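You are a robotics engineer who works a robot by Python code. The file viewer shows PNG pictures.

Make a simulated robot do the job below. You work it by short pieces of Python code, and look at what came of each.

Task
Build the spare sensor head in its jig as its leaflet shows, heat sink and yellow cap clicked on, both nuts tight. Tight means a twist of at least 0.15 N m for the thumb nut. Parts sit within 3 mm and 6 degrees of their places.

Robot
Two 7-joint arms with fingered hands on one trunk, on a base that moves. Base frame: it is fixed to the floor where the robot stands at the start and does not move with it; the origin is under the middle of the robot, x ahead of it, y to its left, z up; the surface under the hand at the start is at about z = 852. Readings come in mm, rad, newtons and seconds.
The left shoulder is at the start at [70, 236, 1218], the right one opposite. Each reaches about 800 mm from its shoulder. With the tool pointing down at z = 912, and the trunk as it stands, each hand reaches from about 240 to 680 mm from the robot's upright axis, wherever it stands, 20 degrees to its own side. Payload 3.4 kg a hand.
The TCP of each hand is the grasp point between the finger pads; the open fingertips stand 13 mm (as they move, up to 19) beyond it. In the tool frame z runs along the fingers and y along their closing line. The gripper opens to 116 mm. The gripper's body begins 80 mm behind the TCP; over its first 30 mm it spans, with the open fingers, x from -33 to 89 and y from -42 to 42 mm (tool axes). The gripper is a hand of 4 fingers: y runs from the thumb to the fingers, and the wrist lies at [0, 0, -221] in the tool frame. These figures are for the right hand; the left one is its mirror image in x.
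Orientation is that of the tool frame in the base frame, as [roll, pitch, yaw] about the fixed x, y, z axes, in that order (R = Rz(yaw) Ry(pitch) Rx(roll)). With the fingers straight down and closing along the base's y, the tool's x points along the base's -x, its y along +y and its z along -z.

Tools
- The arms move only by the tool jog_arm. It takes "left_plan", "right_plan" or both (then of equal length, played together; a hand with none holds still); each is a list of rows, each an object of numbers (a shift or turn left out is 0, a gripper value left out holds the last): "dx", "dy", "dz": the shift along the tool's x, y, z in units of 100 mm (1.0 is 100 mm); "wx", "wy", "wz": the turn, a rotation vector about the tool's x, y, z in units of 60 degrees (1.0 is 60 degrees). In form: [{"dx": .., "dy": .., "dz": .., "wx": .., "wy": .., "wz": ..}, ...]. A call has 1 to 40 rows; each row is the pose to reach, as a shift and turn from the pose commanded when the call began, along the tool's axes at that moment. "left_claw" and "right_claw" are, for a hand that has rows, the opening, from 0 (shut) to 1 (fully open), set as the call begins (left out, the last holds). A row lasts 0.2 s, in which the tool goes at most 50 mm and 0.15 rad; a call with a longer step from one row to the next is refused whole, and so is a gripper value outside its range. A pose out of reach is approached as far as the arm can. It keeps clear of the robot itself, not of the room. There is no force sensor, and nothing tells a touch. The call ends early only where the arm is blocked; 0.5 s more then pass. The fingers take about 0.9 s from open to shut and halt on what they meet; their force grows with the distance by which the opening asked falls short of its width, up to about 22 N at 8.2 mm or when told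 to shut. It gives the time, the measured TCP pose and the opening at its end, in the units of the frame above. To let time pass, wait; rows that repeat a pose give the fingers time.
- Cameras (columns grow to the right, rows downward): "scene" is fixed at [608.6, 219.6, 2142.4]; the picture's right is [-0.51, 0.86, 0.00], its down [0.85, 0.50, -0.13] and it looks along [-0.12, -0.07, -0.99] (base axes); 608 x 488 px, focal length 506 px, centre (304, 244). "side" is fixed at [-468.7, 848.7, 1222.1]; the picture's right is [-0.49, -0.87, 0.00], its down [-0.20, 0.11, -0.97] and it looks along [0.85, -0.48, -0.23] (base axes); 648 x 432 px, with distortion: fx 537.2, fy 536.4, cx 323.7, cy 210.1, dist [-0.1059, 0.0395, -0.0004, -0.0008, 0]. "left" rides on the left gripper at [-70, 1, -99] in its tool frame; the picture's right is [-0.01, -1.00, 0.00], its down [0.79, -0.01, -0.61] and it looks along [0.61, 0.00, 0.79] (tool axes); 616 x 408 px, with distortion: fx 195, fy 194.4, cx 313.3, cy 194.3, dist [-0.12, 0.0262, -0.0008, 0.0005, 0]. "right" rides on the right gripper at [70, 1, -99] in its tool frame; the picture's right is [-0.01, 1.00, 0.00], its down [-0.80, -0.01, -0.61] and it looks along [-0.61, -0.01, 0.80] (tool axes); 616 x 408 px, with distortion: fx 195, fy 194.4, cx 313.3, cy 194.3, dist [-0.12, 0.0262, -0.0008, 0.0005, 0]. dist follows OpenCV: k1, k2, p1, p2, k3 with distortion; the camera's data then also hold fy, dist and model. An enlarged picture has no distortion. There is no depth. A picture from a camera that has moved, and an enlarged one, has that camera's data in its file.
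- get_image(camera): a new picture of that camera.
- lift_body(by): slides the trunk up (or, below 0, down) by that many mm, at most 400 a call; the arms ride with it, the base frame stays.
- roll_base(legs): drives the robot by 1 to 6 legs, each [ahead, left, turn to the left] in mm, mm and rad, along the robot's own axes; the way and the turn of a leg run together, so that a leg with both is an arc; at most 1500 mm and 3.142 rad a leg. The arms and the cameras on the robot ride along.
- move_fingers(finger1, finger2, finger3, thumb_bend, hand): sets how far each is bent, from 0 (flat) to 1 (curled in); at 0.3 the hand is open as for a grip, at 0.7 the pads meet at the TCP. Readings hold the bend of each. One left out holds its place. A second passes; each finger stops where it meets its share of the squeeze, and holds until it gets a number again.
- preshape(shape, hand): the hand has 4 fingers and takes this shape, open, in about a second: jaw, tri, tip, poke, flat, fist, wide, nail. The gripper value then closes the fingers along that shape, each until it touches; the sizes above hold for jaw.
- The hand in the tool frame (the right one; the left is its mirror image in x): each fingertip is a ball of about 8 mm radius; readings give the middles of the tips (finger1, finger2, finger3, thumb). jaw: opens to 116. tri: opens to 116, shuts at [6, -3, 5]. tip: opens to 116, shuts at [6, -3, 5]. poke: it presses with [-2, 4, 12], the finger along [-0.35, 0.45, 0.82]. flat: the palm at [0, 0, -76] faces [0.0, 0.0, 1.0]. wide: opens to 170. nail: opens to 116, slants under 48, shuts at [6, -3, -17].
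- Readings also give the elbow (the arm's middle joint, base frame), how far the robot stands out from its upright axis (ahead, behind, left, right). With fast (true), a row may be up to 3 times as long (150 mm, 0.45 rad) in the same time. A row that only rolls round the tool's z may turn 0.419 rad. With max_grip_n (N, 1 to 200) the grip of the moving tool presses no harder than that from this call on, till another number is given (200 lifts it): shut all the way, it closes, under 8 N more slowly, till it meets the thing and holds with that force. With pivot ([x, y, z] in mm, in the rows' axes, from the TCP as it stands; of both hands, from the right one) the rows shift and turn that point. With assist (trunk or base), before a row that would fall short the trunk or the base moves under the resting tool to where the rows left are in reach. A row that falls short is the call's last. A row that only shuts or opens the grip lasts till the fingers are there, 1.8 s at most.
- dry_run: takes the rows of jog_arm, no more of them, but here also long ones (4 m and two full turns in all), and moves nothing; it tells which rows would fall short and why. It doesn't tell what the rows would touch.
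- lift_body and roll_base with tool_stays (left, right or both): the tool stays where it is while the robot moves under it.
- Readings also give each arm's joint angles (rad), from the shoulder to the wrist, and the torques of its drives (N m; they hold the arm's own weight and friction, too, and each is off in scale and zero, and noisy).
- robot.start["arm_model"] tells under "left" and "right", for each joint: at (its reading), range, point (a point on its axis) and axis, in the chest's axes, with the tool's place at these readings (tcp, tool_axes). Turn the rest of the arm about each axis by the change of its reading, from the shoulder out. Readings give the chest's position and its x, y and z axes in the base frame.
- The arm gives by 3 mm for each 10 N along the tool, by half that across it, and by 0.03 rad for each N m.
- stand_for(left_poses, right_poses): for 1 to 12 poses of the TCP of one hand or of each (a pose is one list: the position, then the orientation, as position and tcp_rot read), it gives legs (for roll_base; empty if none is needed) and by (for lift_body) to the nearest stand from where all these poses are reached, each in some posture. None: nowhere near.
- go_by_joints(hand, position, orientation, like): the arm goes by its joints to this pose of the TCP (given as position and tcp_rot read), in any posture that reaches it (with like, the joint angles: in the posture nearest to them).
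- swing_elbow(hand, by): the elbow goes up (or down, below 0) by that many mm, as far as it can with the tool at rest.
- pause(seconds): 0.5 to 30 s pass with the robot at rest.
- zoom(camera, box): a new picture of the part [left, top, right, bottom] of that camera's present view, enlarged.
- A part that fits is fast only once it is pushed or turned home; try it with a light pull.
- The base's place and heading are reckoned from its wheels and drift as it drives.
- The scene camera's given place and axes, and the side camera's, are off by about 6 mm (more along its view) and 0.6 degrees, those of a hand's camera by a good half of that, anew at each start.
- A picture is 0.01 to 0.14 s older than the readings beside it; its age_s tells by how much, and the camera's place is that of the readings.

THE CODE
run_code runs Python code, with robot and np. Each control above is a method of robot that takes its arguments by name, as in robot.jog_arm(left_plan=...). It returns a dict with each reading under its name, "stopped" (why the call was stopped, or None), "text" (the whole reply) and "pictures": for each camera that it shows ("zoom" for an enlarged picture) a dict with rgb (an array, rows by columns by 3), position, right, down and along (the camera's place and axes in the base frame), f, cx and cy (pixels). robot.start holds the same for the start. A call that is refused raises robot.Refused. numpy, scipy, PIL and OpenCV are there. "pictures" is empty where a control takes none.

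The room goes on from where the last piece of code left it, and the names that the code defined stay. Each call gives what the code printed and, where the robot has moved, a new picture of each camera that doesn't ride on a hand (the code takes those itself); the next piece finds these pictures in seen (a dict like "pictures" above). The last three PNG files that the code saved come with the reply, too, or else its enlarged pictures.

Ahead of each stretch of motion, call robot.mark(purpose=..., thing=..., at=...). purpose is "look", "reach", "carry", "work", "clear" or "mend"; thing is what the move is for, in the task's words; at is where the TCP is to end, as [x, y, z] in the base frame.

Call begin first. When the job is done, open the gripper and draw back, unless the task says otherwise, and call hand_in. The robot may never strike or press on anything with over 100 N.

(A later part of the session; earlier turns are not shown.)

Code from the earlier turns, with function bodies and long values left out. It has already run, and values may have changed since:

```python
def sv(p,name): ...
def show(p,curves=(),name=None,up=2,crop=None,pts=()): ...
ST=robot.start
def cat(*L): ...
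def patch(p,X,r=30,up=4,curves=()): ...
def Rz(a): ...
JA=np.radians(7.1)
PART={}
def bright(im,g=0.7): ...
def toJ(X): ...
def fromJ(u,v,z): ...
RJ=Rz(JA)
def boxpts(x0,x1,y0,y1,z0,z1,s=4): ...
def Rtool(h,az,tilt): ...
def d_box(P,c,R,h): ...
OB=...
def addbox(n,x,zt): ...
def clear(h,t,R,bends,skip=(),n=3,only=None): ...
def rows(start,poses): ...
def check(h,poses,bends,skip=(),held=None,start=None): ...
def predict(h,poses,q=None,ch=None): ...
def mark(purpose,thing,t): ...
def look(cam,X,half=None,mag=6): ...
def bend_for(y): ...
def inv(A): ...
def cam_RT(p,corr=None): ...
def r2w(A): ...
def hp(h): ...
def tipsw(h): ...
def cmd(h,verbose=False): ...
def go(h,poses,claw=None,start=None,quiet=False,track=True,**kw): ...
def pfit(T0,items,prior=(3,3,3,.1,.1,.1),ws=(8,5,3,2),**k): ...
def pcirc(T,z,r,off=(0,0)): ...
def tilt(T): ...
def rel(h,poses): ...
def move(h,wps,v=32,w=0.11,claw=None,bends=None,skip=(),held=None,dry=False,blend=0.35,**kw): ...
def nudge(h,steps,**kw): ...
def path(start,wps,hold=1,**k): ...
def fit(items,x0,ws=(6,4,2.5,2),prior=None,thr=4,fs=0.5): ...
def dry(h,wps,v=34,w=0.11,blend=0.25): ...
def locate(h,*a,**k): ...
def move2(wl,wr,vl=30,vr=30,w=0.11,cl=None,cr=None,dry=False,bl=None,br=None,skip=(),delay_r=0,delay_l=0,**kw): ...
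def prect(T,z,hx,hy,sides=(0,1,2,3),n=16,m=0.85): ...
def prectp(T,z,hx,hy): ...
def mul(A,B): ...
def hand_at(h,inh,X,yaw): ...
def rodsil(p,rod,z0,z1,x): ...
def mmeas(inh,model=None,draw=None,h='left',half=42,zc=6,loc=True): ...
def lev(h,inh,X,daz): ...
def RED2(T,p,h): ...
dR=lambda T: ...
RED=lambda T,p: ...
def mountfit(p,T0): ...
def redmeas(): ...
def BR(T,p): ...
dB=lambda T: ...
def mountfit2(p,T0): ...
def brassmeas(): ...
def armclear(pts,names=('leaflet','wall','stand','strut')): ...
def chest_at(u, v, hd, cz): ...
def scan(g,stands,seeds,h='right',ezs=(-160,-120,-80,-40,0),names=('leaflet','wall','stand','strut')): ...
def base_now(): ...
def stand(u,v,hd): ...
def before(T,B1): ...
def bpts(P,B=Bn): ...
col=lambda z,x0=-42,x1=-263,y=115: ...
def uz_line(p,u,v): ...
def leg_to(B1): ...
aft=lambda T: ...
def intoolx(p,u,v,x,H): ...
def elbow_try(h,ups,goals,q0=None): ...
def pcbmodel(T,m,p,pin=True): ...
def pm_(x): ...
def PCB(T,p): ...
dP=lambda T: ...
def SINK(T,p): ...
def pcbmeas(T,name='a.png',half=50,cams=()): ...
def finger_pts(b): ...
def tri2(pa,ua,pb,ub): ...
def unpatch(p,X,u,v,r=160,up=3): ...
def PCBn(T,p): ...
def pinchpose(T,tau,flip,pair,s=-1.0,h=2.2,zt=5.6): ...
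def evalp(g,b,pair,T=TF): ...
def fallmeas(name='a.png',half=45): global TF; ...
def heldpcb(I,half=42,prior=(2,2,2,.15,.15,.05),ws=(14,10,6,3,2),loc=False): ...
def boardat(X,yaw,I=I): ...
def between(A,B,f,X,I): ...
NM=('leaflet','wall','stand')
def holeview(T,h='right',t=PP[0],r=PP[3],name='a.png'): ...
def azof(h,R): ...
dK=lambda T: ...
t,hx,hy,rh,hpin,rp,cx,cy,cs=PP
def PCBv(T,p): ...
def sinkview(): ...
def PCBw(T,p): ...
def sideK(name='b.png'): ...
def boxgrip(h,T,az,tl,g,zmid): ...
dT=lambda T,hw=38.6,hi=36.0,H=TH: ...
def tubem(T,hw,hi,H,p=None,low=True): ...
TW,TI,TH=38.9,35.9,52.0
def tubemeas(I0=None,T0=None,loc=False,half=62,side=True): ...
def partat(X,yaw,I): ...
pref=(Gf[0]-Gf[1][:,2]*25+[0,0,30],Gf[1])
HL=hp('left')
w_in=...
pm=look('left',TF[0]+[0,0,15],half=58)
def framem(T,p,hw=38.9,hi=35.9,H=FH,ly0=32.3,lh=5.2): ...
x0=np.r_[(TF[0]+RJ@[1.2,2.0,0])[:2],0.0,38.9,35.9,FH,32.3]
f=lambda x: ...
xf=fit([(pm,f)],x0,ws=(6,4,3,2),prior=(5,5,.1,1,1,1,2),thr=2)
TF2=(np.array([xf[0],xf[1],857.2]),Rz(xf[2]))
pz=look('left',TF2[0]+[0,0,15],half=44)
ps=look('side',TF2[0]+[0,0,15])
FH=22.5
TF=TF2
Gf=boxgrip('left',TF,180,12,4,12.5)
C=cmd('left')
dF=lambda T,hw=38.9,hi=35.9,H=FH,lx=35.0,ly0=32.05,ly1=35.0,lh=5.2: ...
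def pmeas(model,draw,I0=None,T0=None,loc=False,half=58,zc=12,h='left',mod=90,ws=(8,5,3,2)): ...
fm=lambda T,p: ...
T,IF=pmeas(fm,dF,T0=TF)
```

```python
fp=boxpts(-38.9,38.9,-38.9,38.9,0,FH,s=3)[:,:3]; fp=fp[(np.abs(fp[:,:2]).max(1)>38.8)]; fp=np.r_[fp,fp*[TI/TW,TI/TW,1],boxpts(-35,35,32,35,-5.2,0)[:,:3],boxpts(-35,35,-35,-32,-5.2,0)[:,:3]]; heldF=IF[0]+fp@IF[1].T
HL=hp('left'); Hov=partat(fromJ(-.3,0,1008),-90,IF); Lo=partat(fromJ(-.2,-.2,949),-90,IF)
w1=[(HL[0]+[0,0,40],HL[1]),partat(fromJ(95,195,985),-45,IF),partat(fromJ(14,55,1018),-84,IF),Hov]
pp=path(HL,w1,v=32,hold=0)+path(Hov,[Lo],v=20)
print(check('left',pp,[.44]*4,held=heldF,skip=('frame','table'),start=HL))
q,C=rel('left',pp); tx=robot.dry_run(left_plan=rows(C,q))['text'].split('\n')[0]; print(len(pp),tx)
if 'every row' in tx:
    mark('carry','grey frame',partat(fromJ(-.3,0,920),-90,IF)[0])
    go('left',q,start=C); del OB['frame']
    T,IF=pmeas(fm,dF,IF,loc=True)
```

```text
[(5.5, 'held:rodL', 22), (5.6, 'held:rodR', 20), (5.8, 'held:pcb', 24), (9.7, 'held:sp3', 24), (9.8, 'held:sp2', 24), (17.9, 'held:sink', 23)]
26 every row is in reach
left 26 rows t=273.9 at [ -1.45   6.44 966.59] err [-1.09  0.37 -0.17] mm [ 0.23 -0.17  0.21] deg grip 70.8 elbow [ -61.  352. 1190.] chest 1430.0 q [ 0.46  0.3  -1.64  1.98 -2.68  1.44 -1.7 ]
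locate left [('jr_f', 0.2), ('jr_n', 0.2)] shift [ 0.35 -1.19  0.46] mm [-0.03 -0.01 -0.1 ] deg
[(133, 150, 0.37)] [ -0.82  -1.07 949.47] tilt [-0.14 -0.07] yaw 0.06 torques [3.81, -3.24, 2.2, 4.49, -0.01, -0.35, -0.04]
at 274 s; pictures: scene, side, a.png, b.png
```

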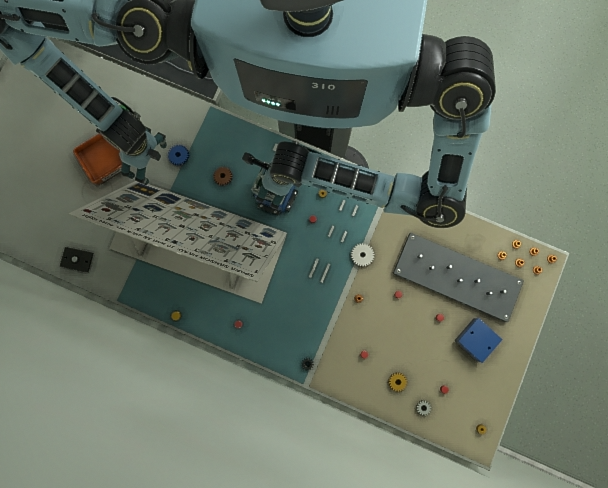

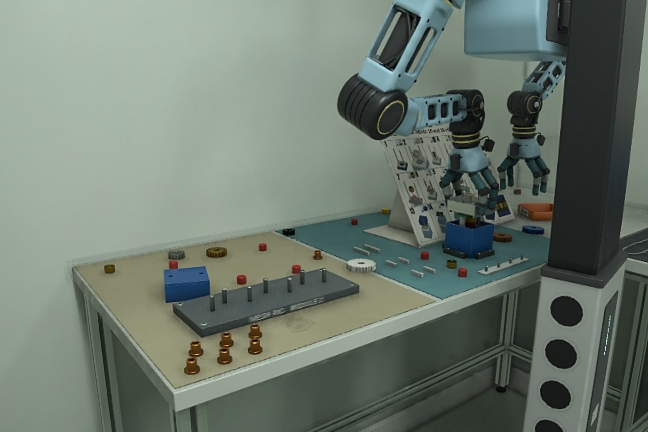

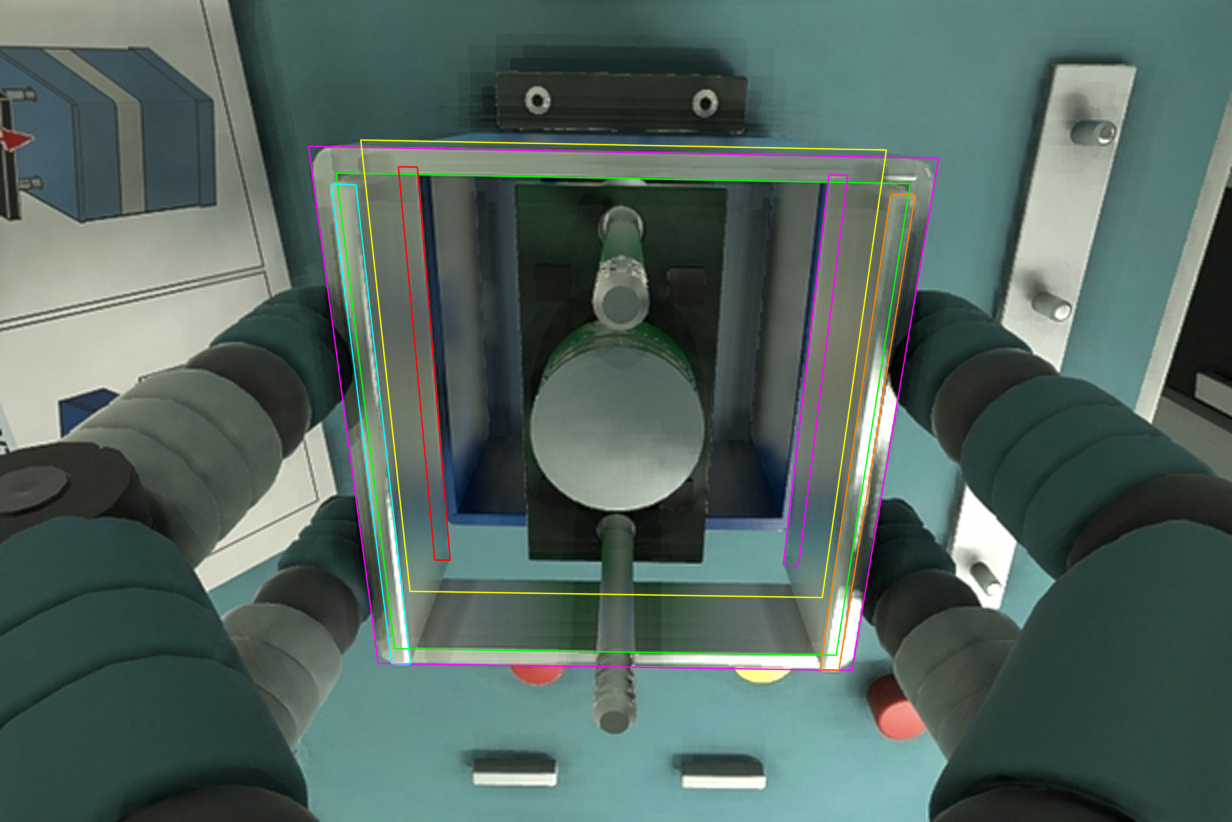

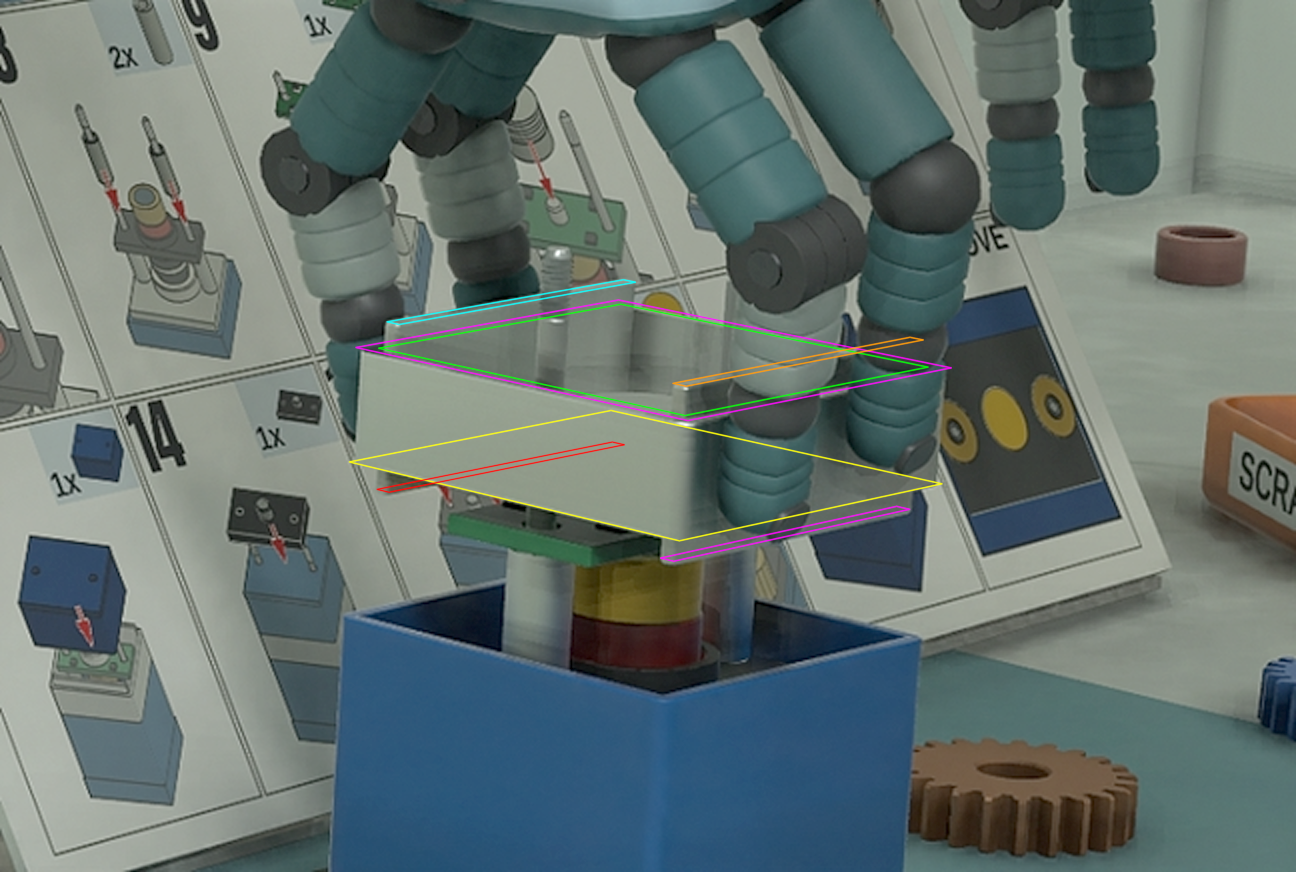

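```python
pm,ps=pmeas.P; TU0=(fromJ(-0.4,0,868),RJ)
def rimH(T): return cat(prect(T,TH,TI,TI,sides=(0,2),n=24,m=.7),prect(T,TH,TI,TI,sides=(1,),n=30,m=.95),prect(T,TH-.3,TW,TW,sides=(1,),n=30,m=.9))
TUh=pfit(TU0,[(pm,rimH)],prior=(2,2,.3,.002,.002,.03),thr=2,ws=(5,3,2)); print('tube by hand',fit.info,toJ(TUh[0]),np.degrees(np.arctan2(TUh[1][1,0],TUh[1][0,0])-JA))
def rimS(T): return cat(prect(T,TH-.3,TW,TW,sides=(0,3),n=24,m=.85),prect(T,TH,TI,TI,sides=(1,2),n=24,m=.85))
TUs=pfit(TU0,[(ps,rimS)],prior=(2,2,.5,.002,.002,.03),thr=2,ws=(5,3,2)); print('tube by side',fit.info,toJ(TUs[0]),np.degrees(np.arctan2(TUs[1][1,0],TUs[1][0,0])-JA))
Tp=pfit((fromJ(-.7,.3,939.4),RJ),[(pm,lambda T:prect(T,3.9,hx,hy,n=20))],prior=(2,2,.3,.002,.002,.03),thr=2,ws=(5,3,2)); print('pcb by hand',fit.info,toJ(Tp[0]))
sv(bright(show(pm,[prectp(TUh,TH,TI,TI),prectp(TUh,TH,TW,TW),prectp(Tp,3.9,hx,hy)])),'a.png'); sv(bright(show(ps,[prectp(TUs,TH,TI,TI),prectp(TUs,TH,TW,TW)])),'b.png')
```

```text
tube by hand [(80, 108, 0.37)] [ -1.26   0.2  867.87] 0.22967728386068773
tube by side [(63, 96, 0.35)] [ -1.32   0.68 867.52] -0.016009911649871637
pcb by hand [(50, 80, 0.36)] [ -1.03   0.25 939.2 ]
at 274 s; pictures: a.png, b.png
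```

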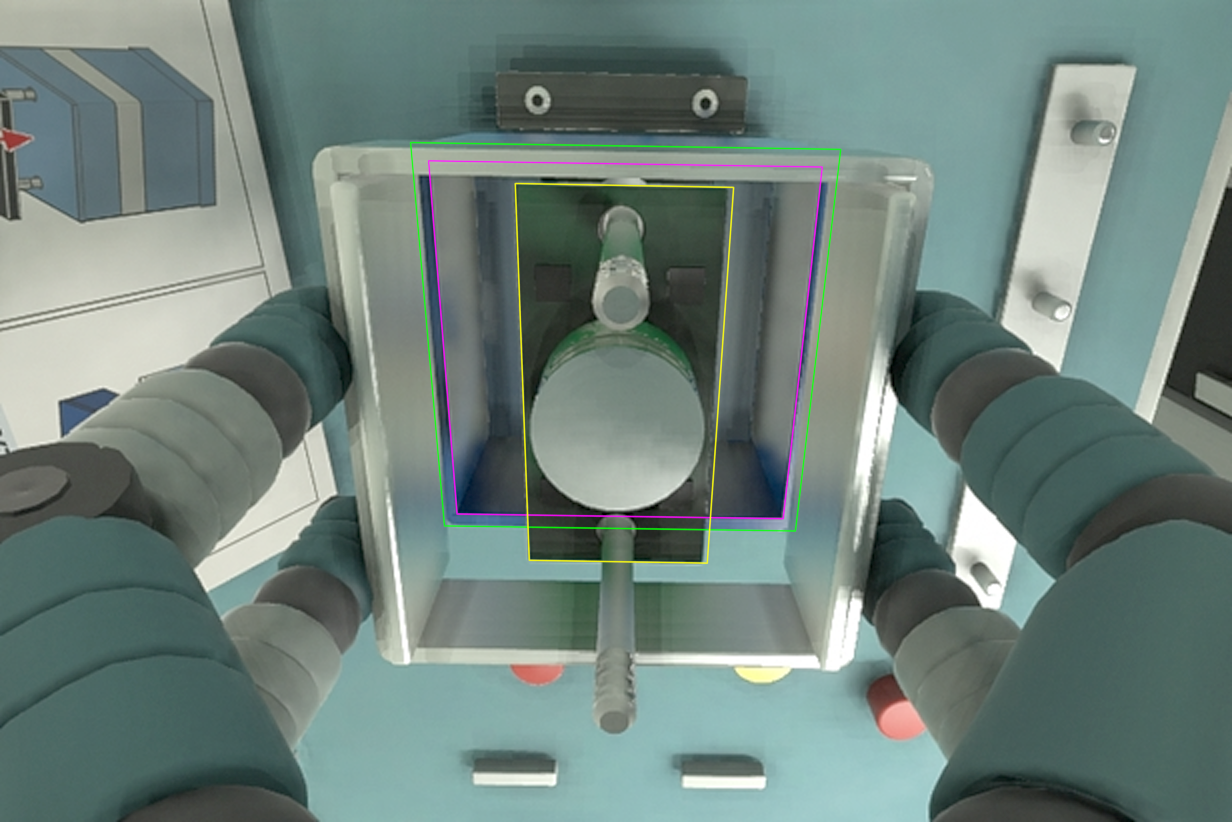

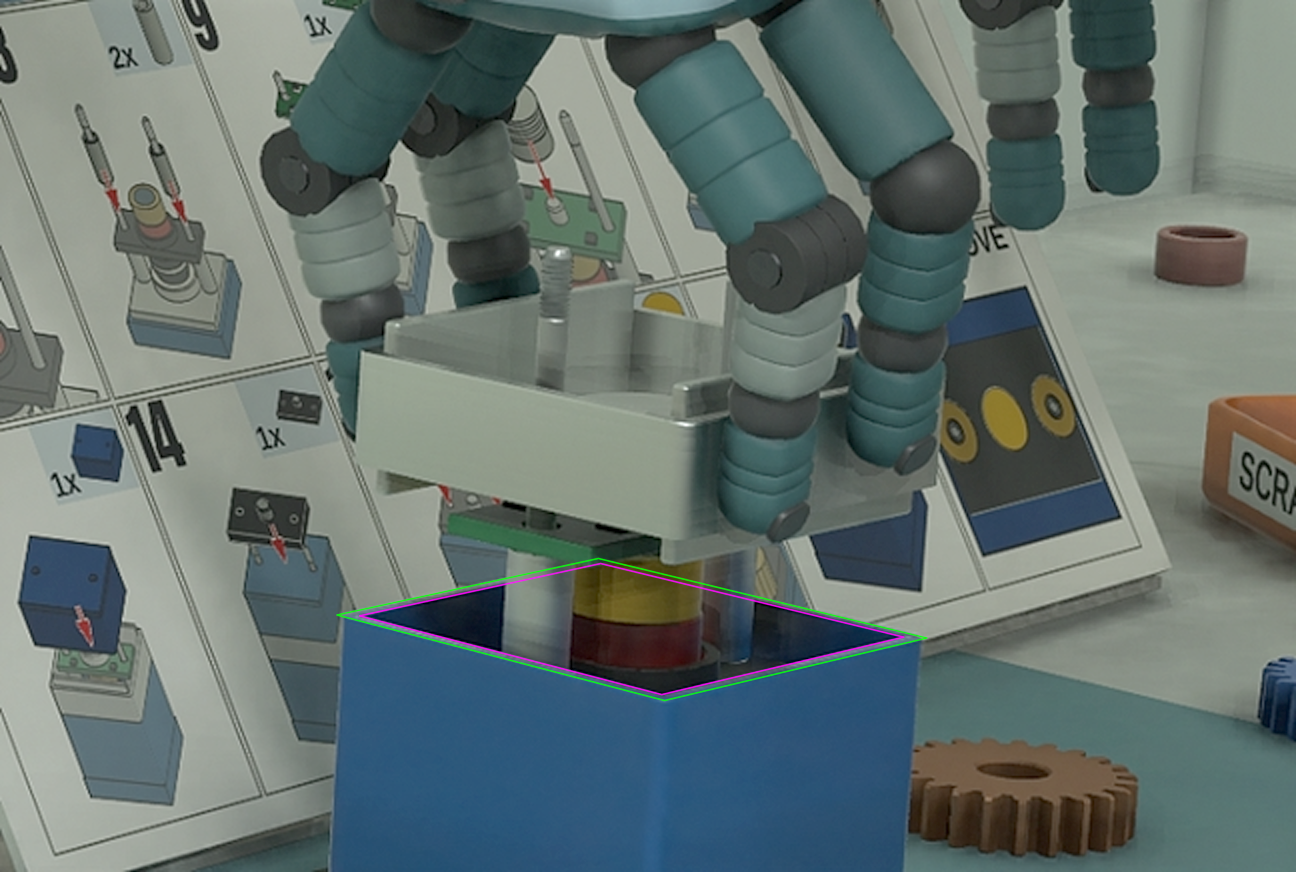

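```python
nudge('left',[[-.1,.8,-1],[-.2,.9,-3.5],[-.2,.9,-7],[-.2,.8,-12],[-.1,.7,-17],[-.1,.7,-21],[-.1,.7,-22.7],[-.1,.7,-22.7]])
T,IF=pmeas(fm,dF,IF,loc=True); pm,ps=pmeas.P
def frS(T): return cat(prect(T,FH-.3,38.9,38.9,sides=(2,),n=24,m=.8),prect(T,.3,38.9,38.9,sides=(2,),n=24,m=.8))
sv(bright(patch(ps,fromJ(0,0,925),r=165,up=4,curves=[prectp(T,0,38.9,38.9),prectp(T,-5.2,35,35),prectp(TUs,TH,TI,TI)])[250:1050]),'b.png')
pz=look('left',fromJ(0,0,922),half=46); im=show(pz,[prectp(T,-5.2,35,35),prectp(TUh,TH,TI,TI)]).astype(float); sv(np.clip((im/255)**0.7*280,0,255).astype(np.uint8),'a.png')
```

```text
left 8 rows t=275.7 at [ -1.13   7.86 942.51] err [-0.35  1.07 -1.27] mm [ 0.25 -0.09  0.18] deg grip 70.8 elbow [ -68.  351. 1185.] chest 1430.4 q [ 0.44  0.3  -1.64  1.9  -2.71  1.37 -1.72]
locate left [('jr_n', 0.0)] shift [ 0.14 -1.78  0.01] mm [-0.02 -0.    0.01] deg
[(136, 150, 0.36)] [ -0.77  -0.3  924.93] tilt [-0.18  0.04] yaw 0.14 torques [3.8, -4.18, 2.29, 4.31, 0.0, -0.34, -0.08]
at 276 s; pictures: scene, side, b.png, a.png
```

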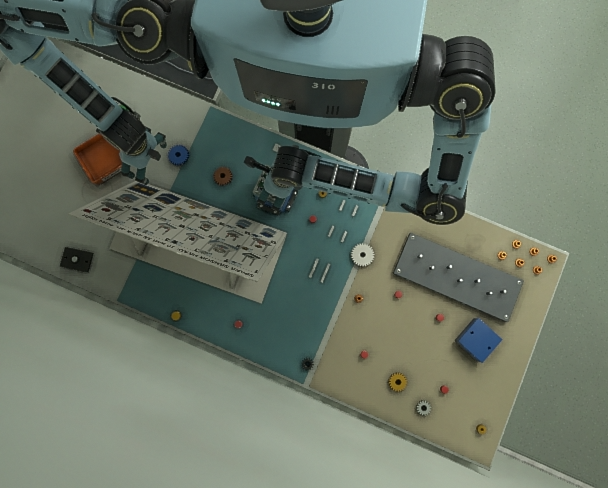

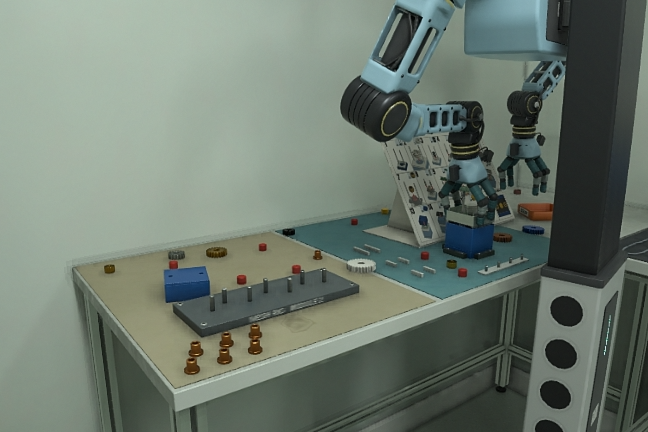

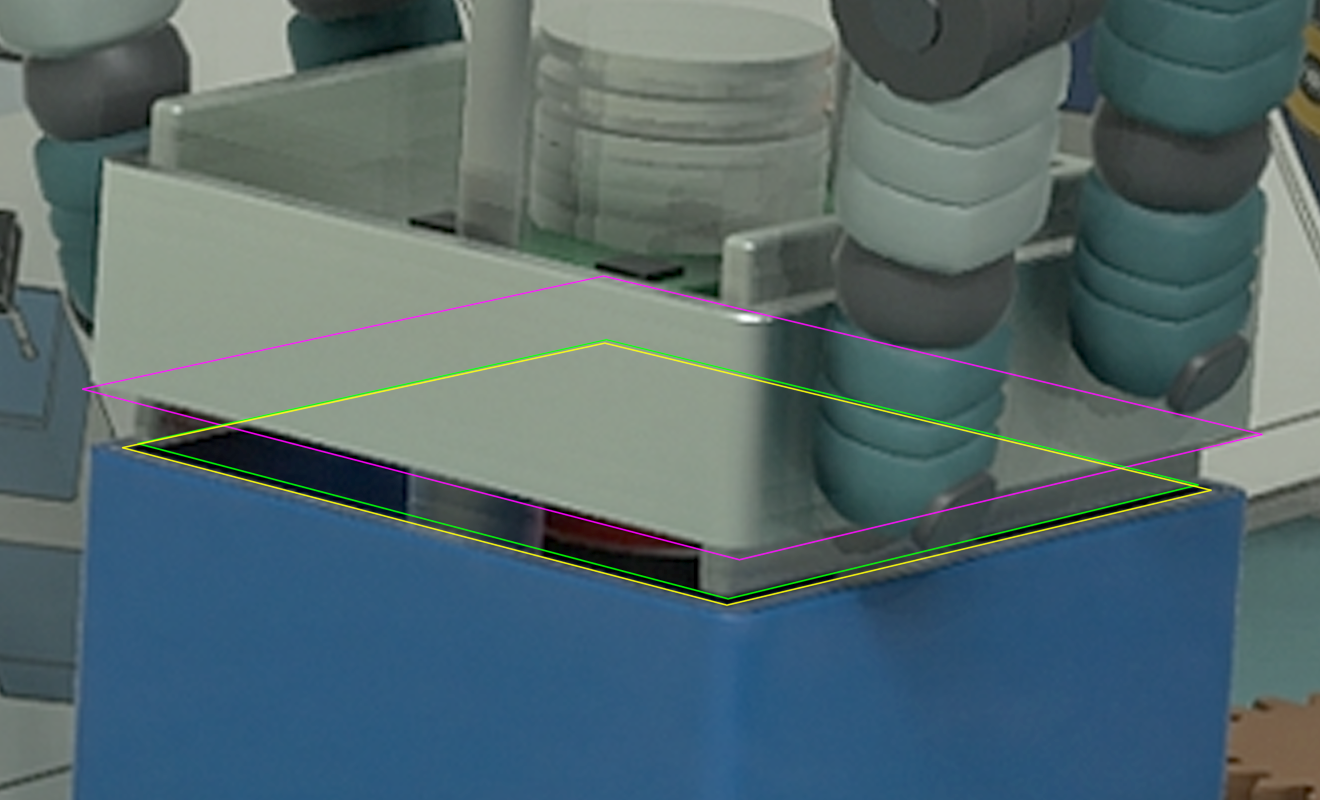

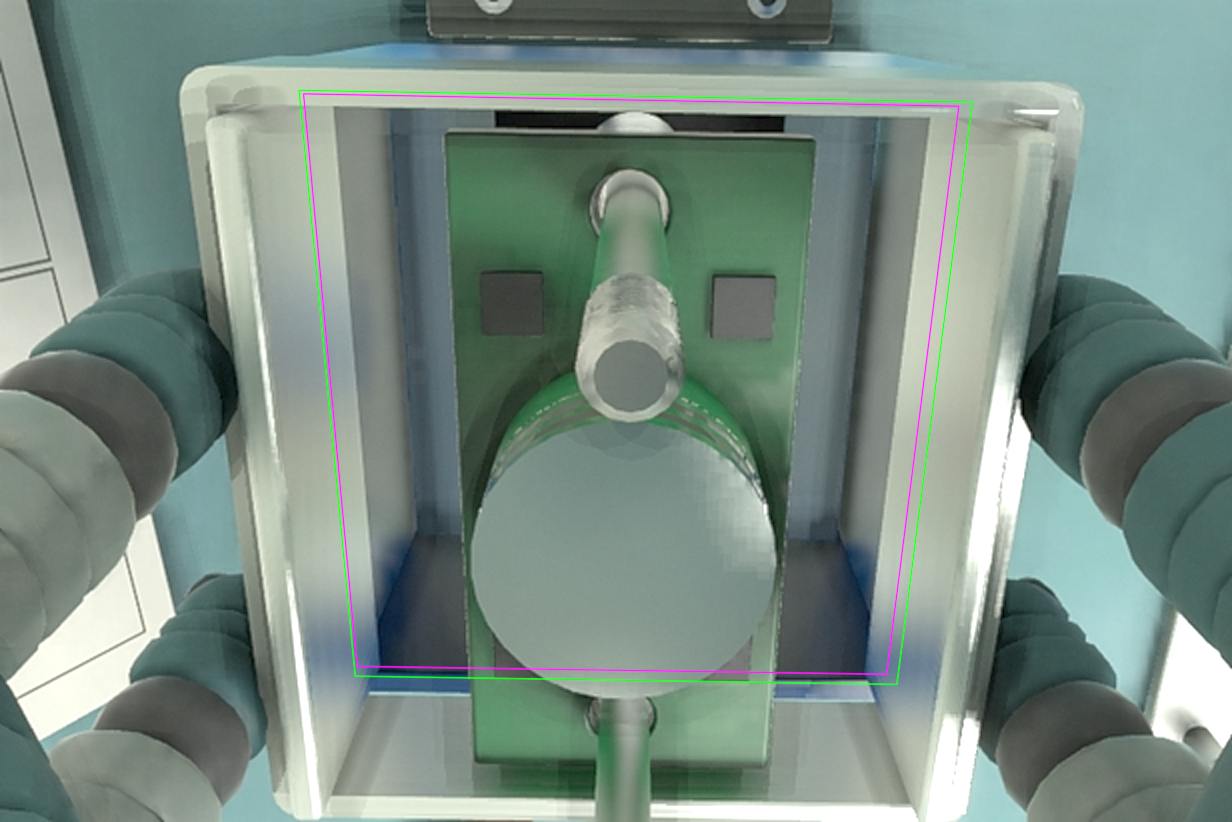

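```python
tq0=np.array(ST['left_joint torques'])
nudge('left',[[-.2,.2,-1.2],[-.2,.2,-2.8],[-.2,.2,-4.4],[-.2,.2,-5.5],[-.2,.2,-5.5]])
T,IF=pmeas(fm,dF,IF,loc=True); pm,ps=pmeas.P; print(np.array(ST['left_joint torques'])-tq0)
sv(bright(patch(ps,fromJ(0,0,925),r=165,up=4)[250:1050]),'b.png')
x=PART['lid']; TL=(np.array([x[0],x[1],852.0]),Rz(x[3])); LH=34.1
p=look('side',TL[0]+[0,0,15]); p2=look('scene',TL[0]+[0,0,30],half=60)
dL=lambda T,hw=38.9,H=LH,r=3.65:[prectp(T,H,hw,hw),prectp(T,0,hw,hw),pcirc(T,H,r,(0,27.5)),pcirc(T,H,r,(0,-27.5))]
sv(bright(show(p,dL(TL))),'a.png'); sv(bright(show(p2,dL(TL))),'c.png')
```

```text
left 5 rows t=276.9 at [ -0.53   7.25 936.67] err [ 0.65  0.03 -0.98] mm [ 0.06 -0.05  0.12] deg grip 70.8 elbow [ -64.  349. 1185.] chest 1430.4 q [ 0.43  0.29 -1.65  1.88 -2.71  1.35 -1.73]
locate left [('jr_f', 0.2), ('jr_n', 0.2)] shift [ 0.07 -1.45  0.95] mm [-0.03 -0.   -0.07] deg
[(132, 150, 0.32)] [ -0.23  -0.52 920.08] tilt [-0.17  0.03] yaw 0.03 torques [3.53, -3.84, 2.22, 4.56, 0.03, -0.4, -0.04]
[-0.27  0.34 -0.07  0.25  0.03 -0.06  0.04]
at 277 s; pictures: scene, side, b.png, a.png, c.png
```

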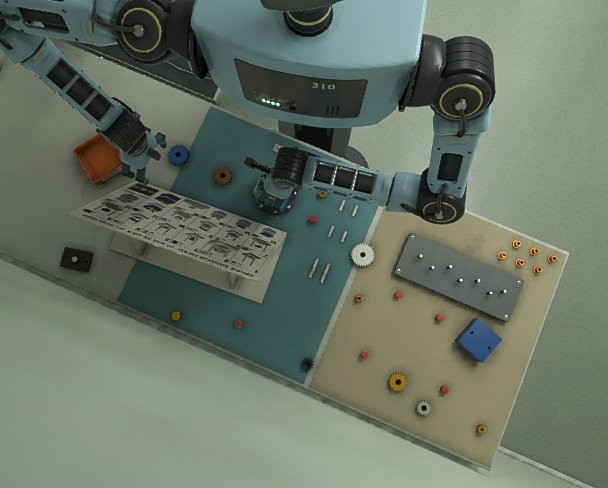

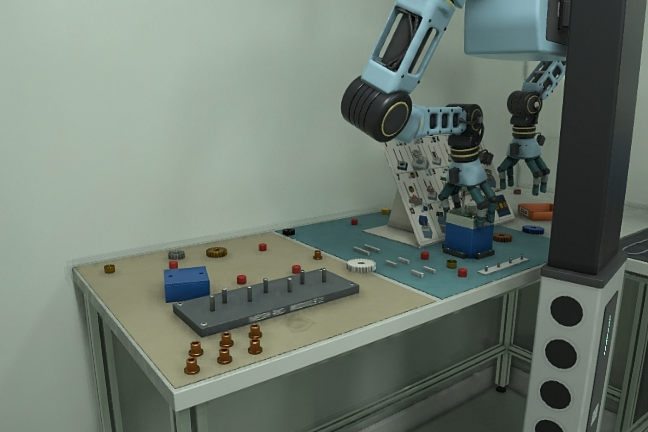

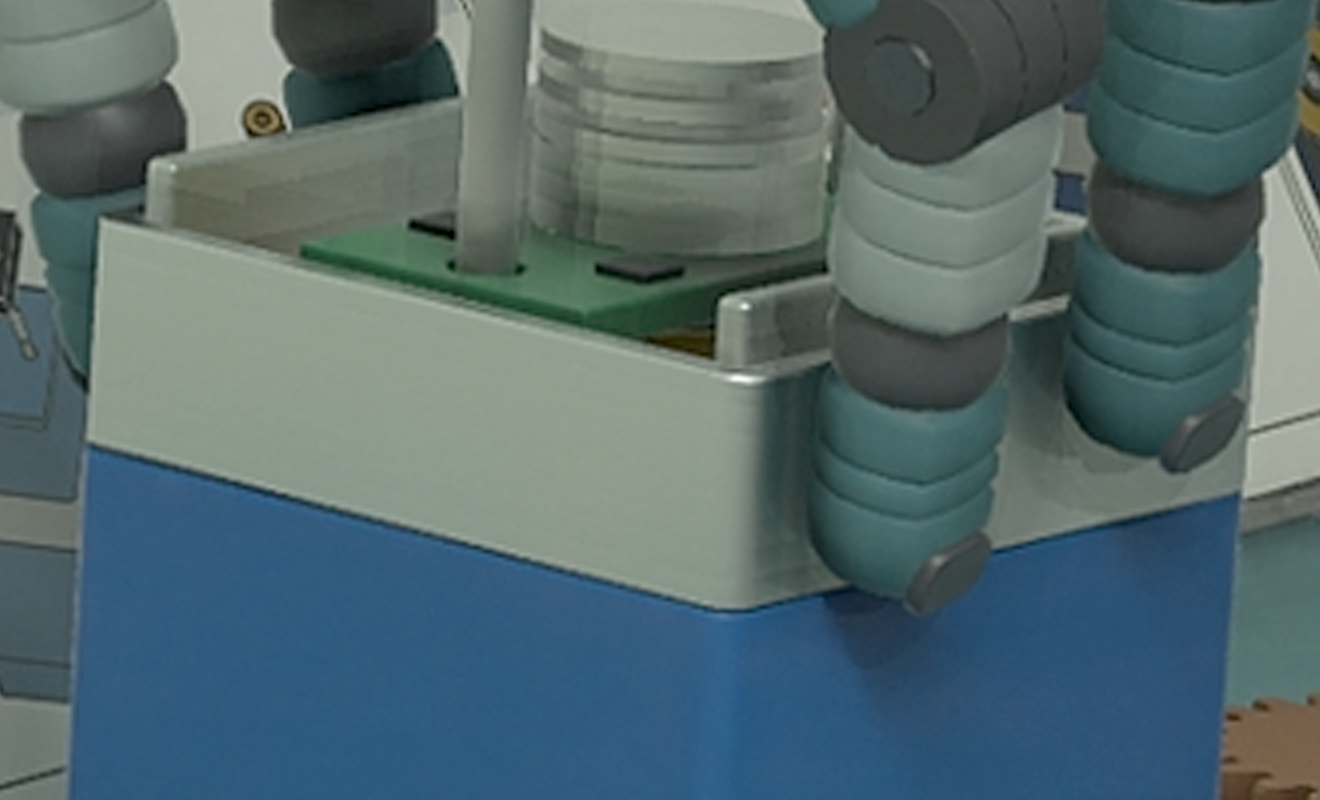

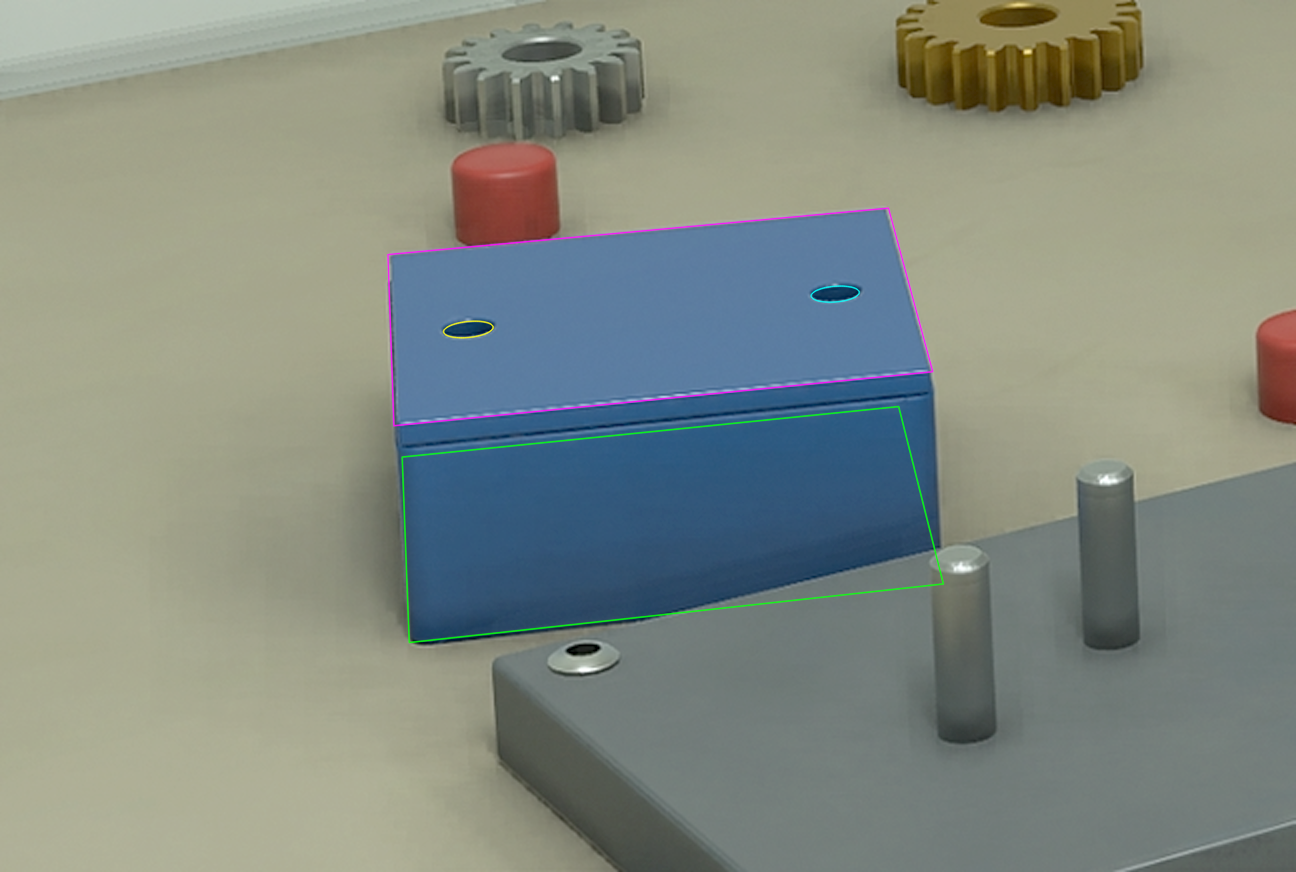

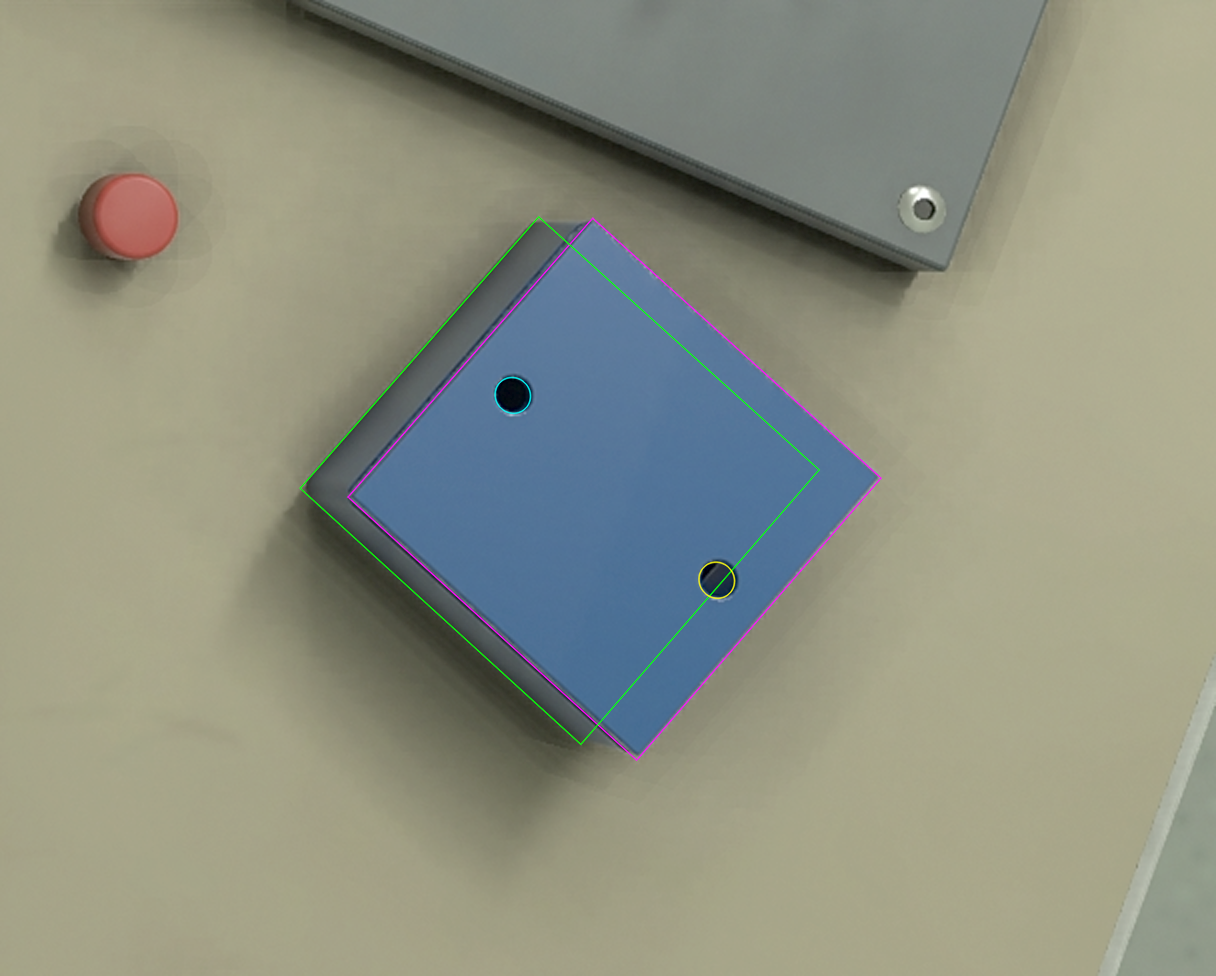

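```python
OB['tubeJ']=lambda P:d_box(P,fromJ(-0.5,0,908),RJ,np.array([39,39,40]))
Gl=boxgrip('left',TL,180,20,0,20.0); prel=(Gl[0]-Gl[1][:,2]*25+[0,0,32],Gl[1]); IL=mul(inv(Gl),TL)
print('lid grip',clear('left',*Gl,[.35]*4,skip=('lid',)))
HL=hp('left'); HR=hp('right')
wl=[(HL[0]-HL[1][:,2]*32,HL[1]),(fromJ(15,130,985),Rtool('left',100,14)),(fromJ(95,470,975),Rtool('left',145,19)),prel]
x=PART['plate']; TP=(np.array([x[0],x[1],850.4]),Rz(x[3])); print(toJ(TP[0]),np.degrees(x[3]-JA))
azp=180+np.degrees(x[3]-JA)
Rp=Rtool('right',azp,32); Gq=(TP[0]+[0,0,14.5]-Rp@[-19,0,6],Rp); preq=(Gq[0]-Rp[:,2]*20+[0,0,30],Rp); IQ=mul(inv(Gq),TP)
wr=[(fromJ(85,-440,975),Rtool('right',140,15)),(fromJ(250,-450,965),Rtool('right',188,30)),preq]
move2(wl,wr,vl=34,vr=30,dry=True,bl=[.34]*4,br=[.5]*4)
w_all=wl+[Gl,(Gl[0]+[0,0,50],Gl[1]),partat(fromJ(60,300,1000),-10,IL),partat(fromJ(0,0,1008),0,IL),partat(fromJ(0,0,942.5),0,IL)]
print('lid',dry('left',w_all,v=49,w=0.148))
print('plate pick',dry('right',wr+[Gq],v=49,w=0.148)); print(clear('right',*Gq,[.5,.6,.6,.5],skip=('plate',)))
for w in ([*wr],[*wr,Gq]):
    pp=path(HR,w,v=30); qq,e,pts=predict('right',pp); print(qq,e,toJ(r2w((pts[3],np.eye(3)))[0]).round(0),armclear(pts,NM))
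```

```text
lid grip [(5.8, 'table', [19.0, 59.0, 5.0]), (14.4, 'rig', [19.0, -56.0, -34.0]), (31.0, 'o5', [-19.0, -59.0, 5.0])]
[ 364.17 -401.28  850.4 ] 11.473242225469413
L clear [(10.3, 'tubeJ', 0, [19.0, 59.0, -14.0]), (17.6, 'rodL', 0, [12.0, 2.0, -77.0]), (29.7, 'rig', 21, [19.0, -60.0, 5.0])]
R clear [(22.8, 'leaflet', 23, [0.0, 0.0, -221.0]), (37.5, 'plate', 23, [-19.0, 37.0, 5.0]), (41.7, 'wall', 23, [19.0, 37.0, 5.0])]
25 hands apart 191 right hand would fall short: row 20, 21 (row 20: joint 3, 5 at its end (1 is at the shoulder); short by 11.0 mm and 0.017 rad; another posture of the arm reaches the last pose; with assist the robot looks for a place from which the rows are in reach)
left fingertips at the last pose, as now bent (base frame): [[466.0, 660.0, 932.0], [431.0, 668.0, 919.0], [413.0, 583.0, 920.0], [447.0, 574.0, 934.0]]
right fingertips
left [ 0.56  1.18 -1.19  1.07 -1.22  0.68 -2.6 ] 0.0 elbow [-144.  523. 1329.]
right [ 1.05  1.31 -2.09  1.3  -2.79 -0.02 -0.19] 133.0 elbow [  85. -423. 1370.]
lid (35, "left hand would fall short: row 29, 30, 31 (row 29: the arm would meet the robot's body; short by 16.0 mm and 0.017 rad; another posture of the arm reaches the last pose; with assist the robot looks for a place from which the rows are in reach)")
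plate pick (20, 'right hand would fall short: row 15, 16 (row 15: joint 3, 5 at its end (1 is at the shoulder); short by 13.0 mm and 0.017 rad; another posture of the arm reaches the last pose; with assist the robot looks for a place from which the rows are in reach)')
[(5.6, 'table', [-19.0, 23.0, 5.0]), (21.4, 'leaflet', [0.0, 0.0, -221.0]), (31.3, 'wall', [19.0, 37.0, 5.0])]
[ 1.05  1.31 -2.09  1.3  -2.79 -0.02 -0.19] 132.9924178697919 [  85. -423. 1370.] [(265, 'leaflet'), (40, 'leaflet')]
[ 0.79  1.13 -1.88  1.03 -2.69 -0.1  -0.29] 53.346510474248184 [  98. -397. 1324.] [(215, 'leaflet'), (34, 'leaflet')]
at 277 s; pictures: scene, side
```

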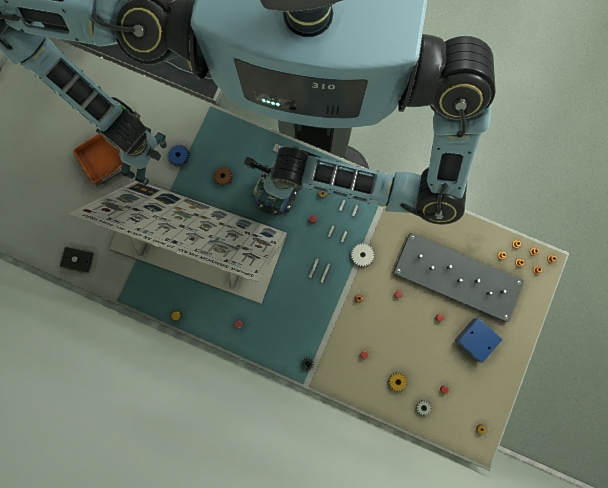

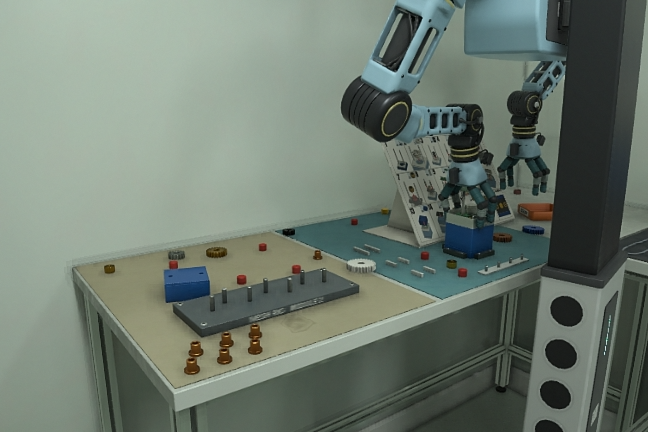

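```python
for tl,zm_ in ((12,19),(8,18),(4,16),(0,16)):
    Gl=boxgrip('left',TL,180,tl,0,zm_); prel=(Gl[0]-Gl[1][:,2]*25+[0,0,32],Gl[1]); IL=mul(inv(Gl),TL)
    wl=[(HL[0]-HL[1][:,2]*32,HL[1]),(fromJ(15,130,985),Rtool('left',100,14)),(fromJ(95,470,975),Rtool('left',145,14)),prel]
    w_all=wl+[Gl,(Gl[0]+[0,0,50],Gl[1]),partat(fromJ(70,300,995),-10,IL),partat(fromJ(20,70,1012),0,IL),partat(fromJ(0,0,1006),0,IL),partat(fromJ(0,0,942.5),0,IL)]
    print(tl,dry('left',w_all,v=49,w=0.148),clear('left',*Gl,[.35]*4,skip=('lid',)))
```

```text
12 (35, "left hand would fall short: row 30, 31, 32 (row 30: the arm would meet the robot's body; short by 37.0 mm and 0.017 rad; another posture of the arm reaches the last pose; with assist the robot looks for a place from which the rows are in reach)") [(7.3, 'table', [19.0, 59.0, 5.0]), (19.1, 'rig', [19.0, -57.0, -27.0]), (29.9, 'o5', [-19.0, -59.0, 5.0])]
8 (35, "left hand would fall short: row 30, 31, 32 (row 30: the arm would meet the robot's body; short by 6.0 mm and 0.0 rad; another posture of the arm reaches the last pose; with assist the robot looks for a place from which the rows are in reach)") [(7.7, 'table', [19.0, 59.0, 5.0]), (21.1, 'rig', [19.0, -57.0, -27.0]), (29.4, 'o5', [-19.0, -59.0, 5.0])]
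4 (35, "left hand would fall short: row 31 (row 31: the arm would meet the robot's body; short by 14.0 mm and 0.0 rad; another posture of the arm reaches the last pose; with assist the robot looks for a place from which the rows are in reach)") [(7.0, 'table', [19.0, 59.0, 5.0]), (23.0, 'rig', [19.0, -57.0, -24.0]), (28.9, 'o5', [-19.0, -59.0, 5.0])]
0 (35, 'every row is in reach') [(8.3, 'table', [-19.0, 59.0, 5.0]), (24.9, 'rig', [19.0, -57.0, -21.0]), (28.8, 'o5', [-19.0, -59.0, 5.0])]
at 277 s; pictures: scene, side
```

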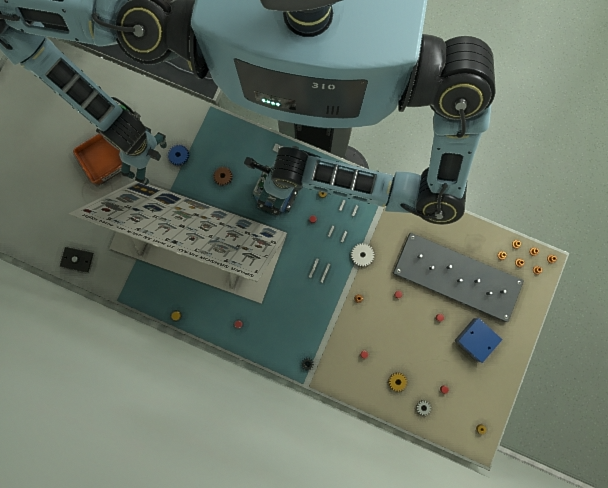

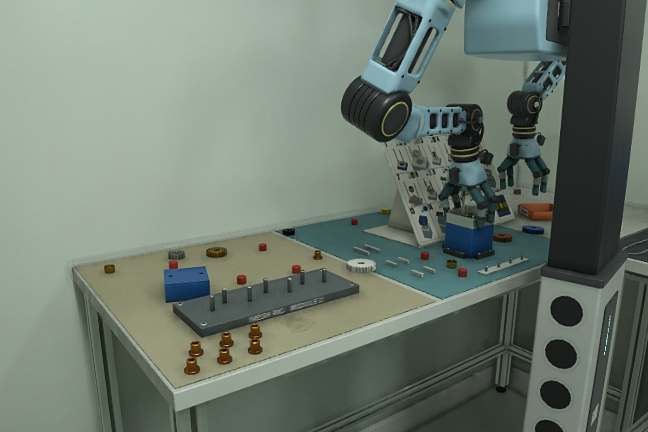

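```python
Gl=boxgrip('left',TL,180,0,0,16); prel=(Gl[0]+[0,0,55],Gl[1])
mark('clear','grey frame',HL[0]+[0,0,32])
C=cmd('left'); go('left',[C],claw=0.93,start=C); print(ST['left_fingertips'])
HL=hp('left')
wl=[(HL[0]-HL[1][:,2]*32,HL[1]),(fromJ(15,130,985),Rtool('left',100,12)),(fromJ(105,480,970),Rtool('left',148,4)),prel]
mark('reach','blue lid',Gl[0])
move('left',wl,v=36,bends=[.34]*4)
ps=look('side',fromJ(0,0,925)); sv(bright(show(ps,[])),'b.png')
pm=look('left',TL[0]+[0,0,25],half=58); show(pm,dL(TL),name='a.png')
```

```text
left 1 rows t=278.2 at [ -0.56   7.36 936.87] err [ 0.34  0.15 -0.38] mm [ 0.04 -0.03  0.08] deg grip 108.9 elbow [ -64.  349. 1185.] chest 1430.4 q [ 0.43  0.29 -1.65  1.88 -2.71  1.35 -1.73]
[[-19.0, 63.2, 4.8], [19.2, 61.0, 5.2], [19.5, -61.8, 4.7], [-18.8, -62.2, 4.6]]
clear [(10.2, 'tubeJ', 0, [19.0, 59.0, -14.0]), (17.4, 'rodL', 0, [12.0, 2.0, -77.0]), (30.4, 'rodR', 0, [-33.0, 2.0, -77.0]), (32.6, 'pcb', 0, [19.0, 59.0, -14.0])]
left 23 rows t=283.5 at [143.02 616.78 927.35] err [ 0.12  0.16 -1.38] mm [-0.31  0.13 -0.27] deg grip 108.6 elbow [ -94.  509. 1309.] chest 1432.1 q [ 0.7   0.99 -1.15  0.96 -1.76  1.05 -2.24]
at 284 s; pictures: scene, side, b.png, a.png
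```

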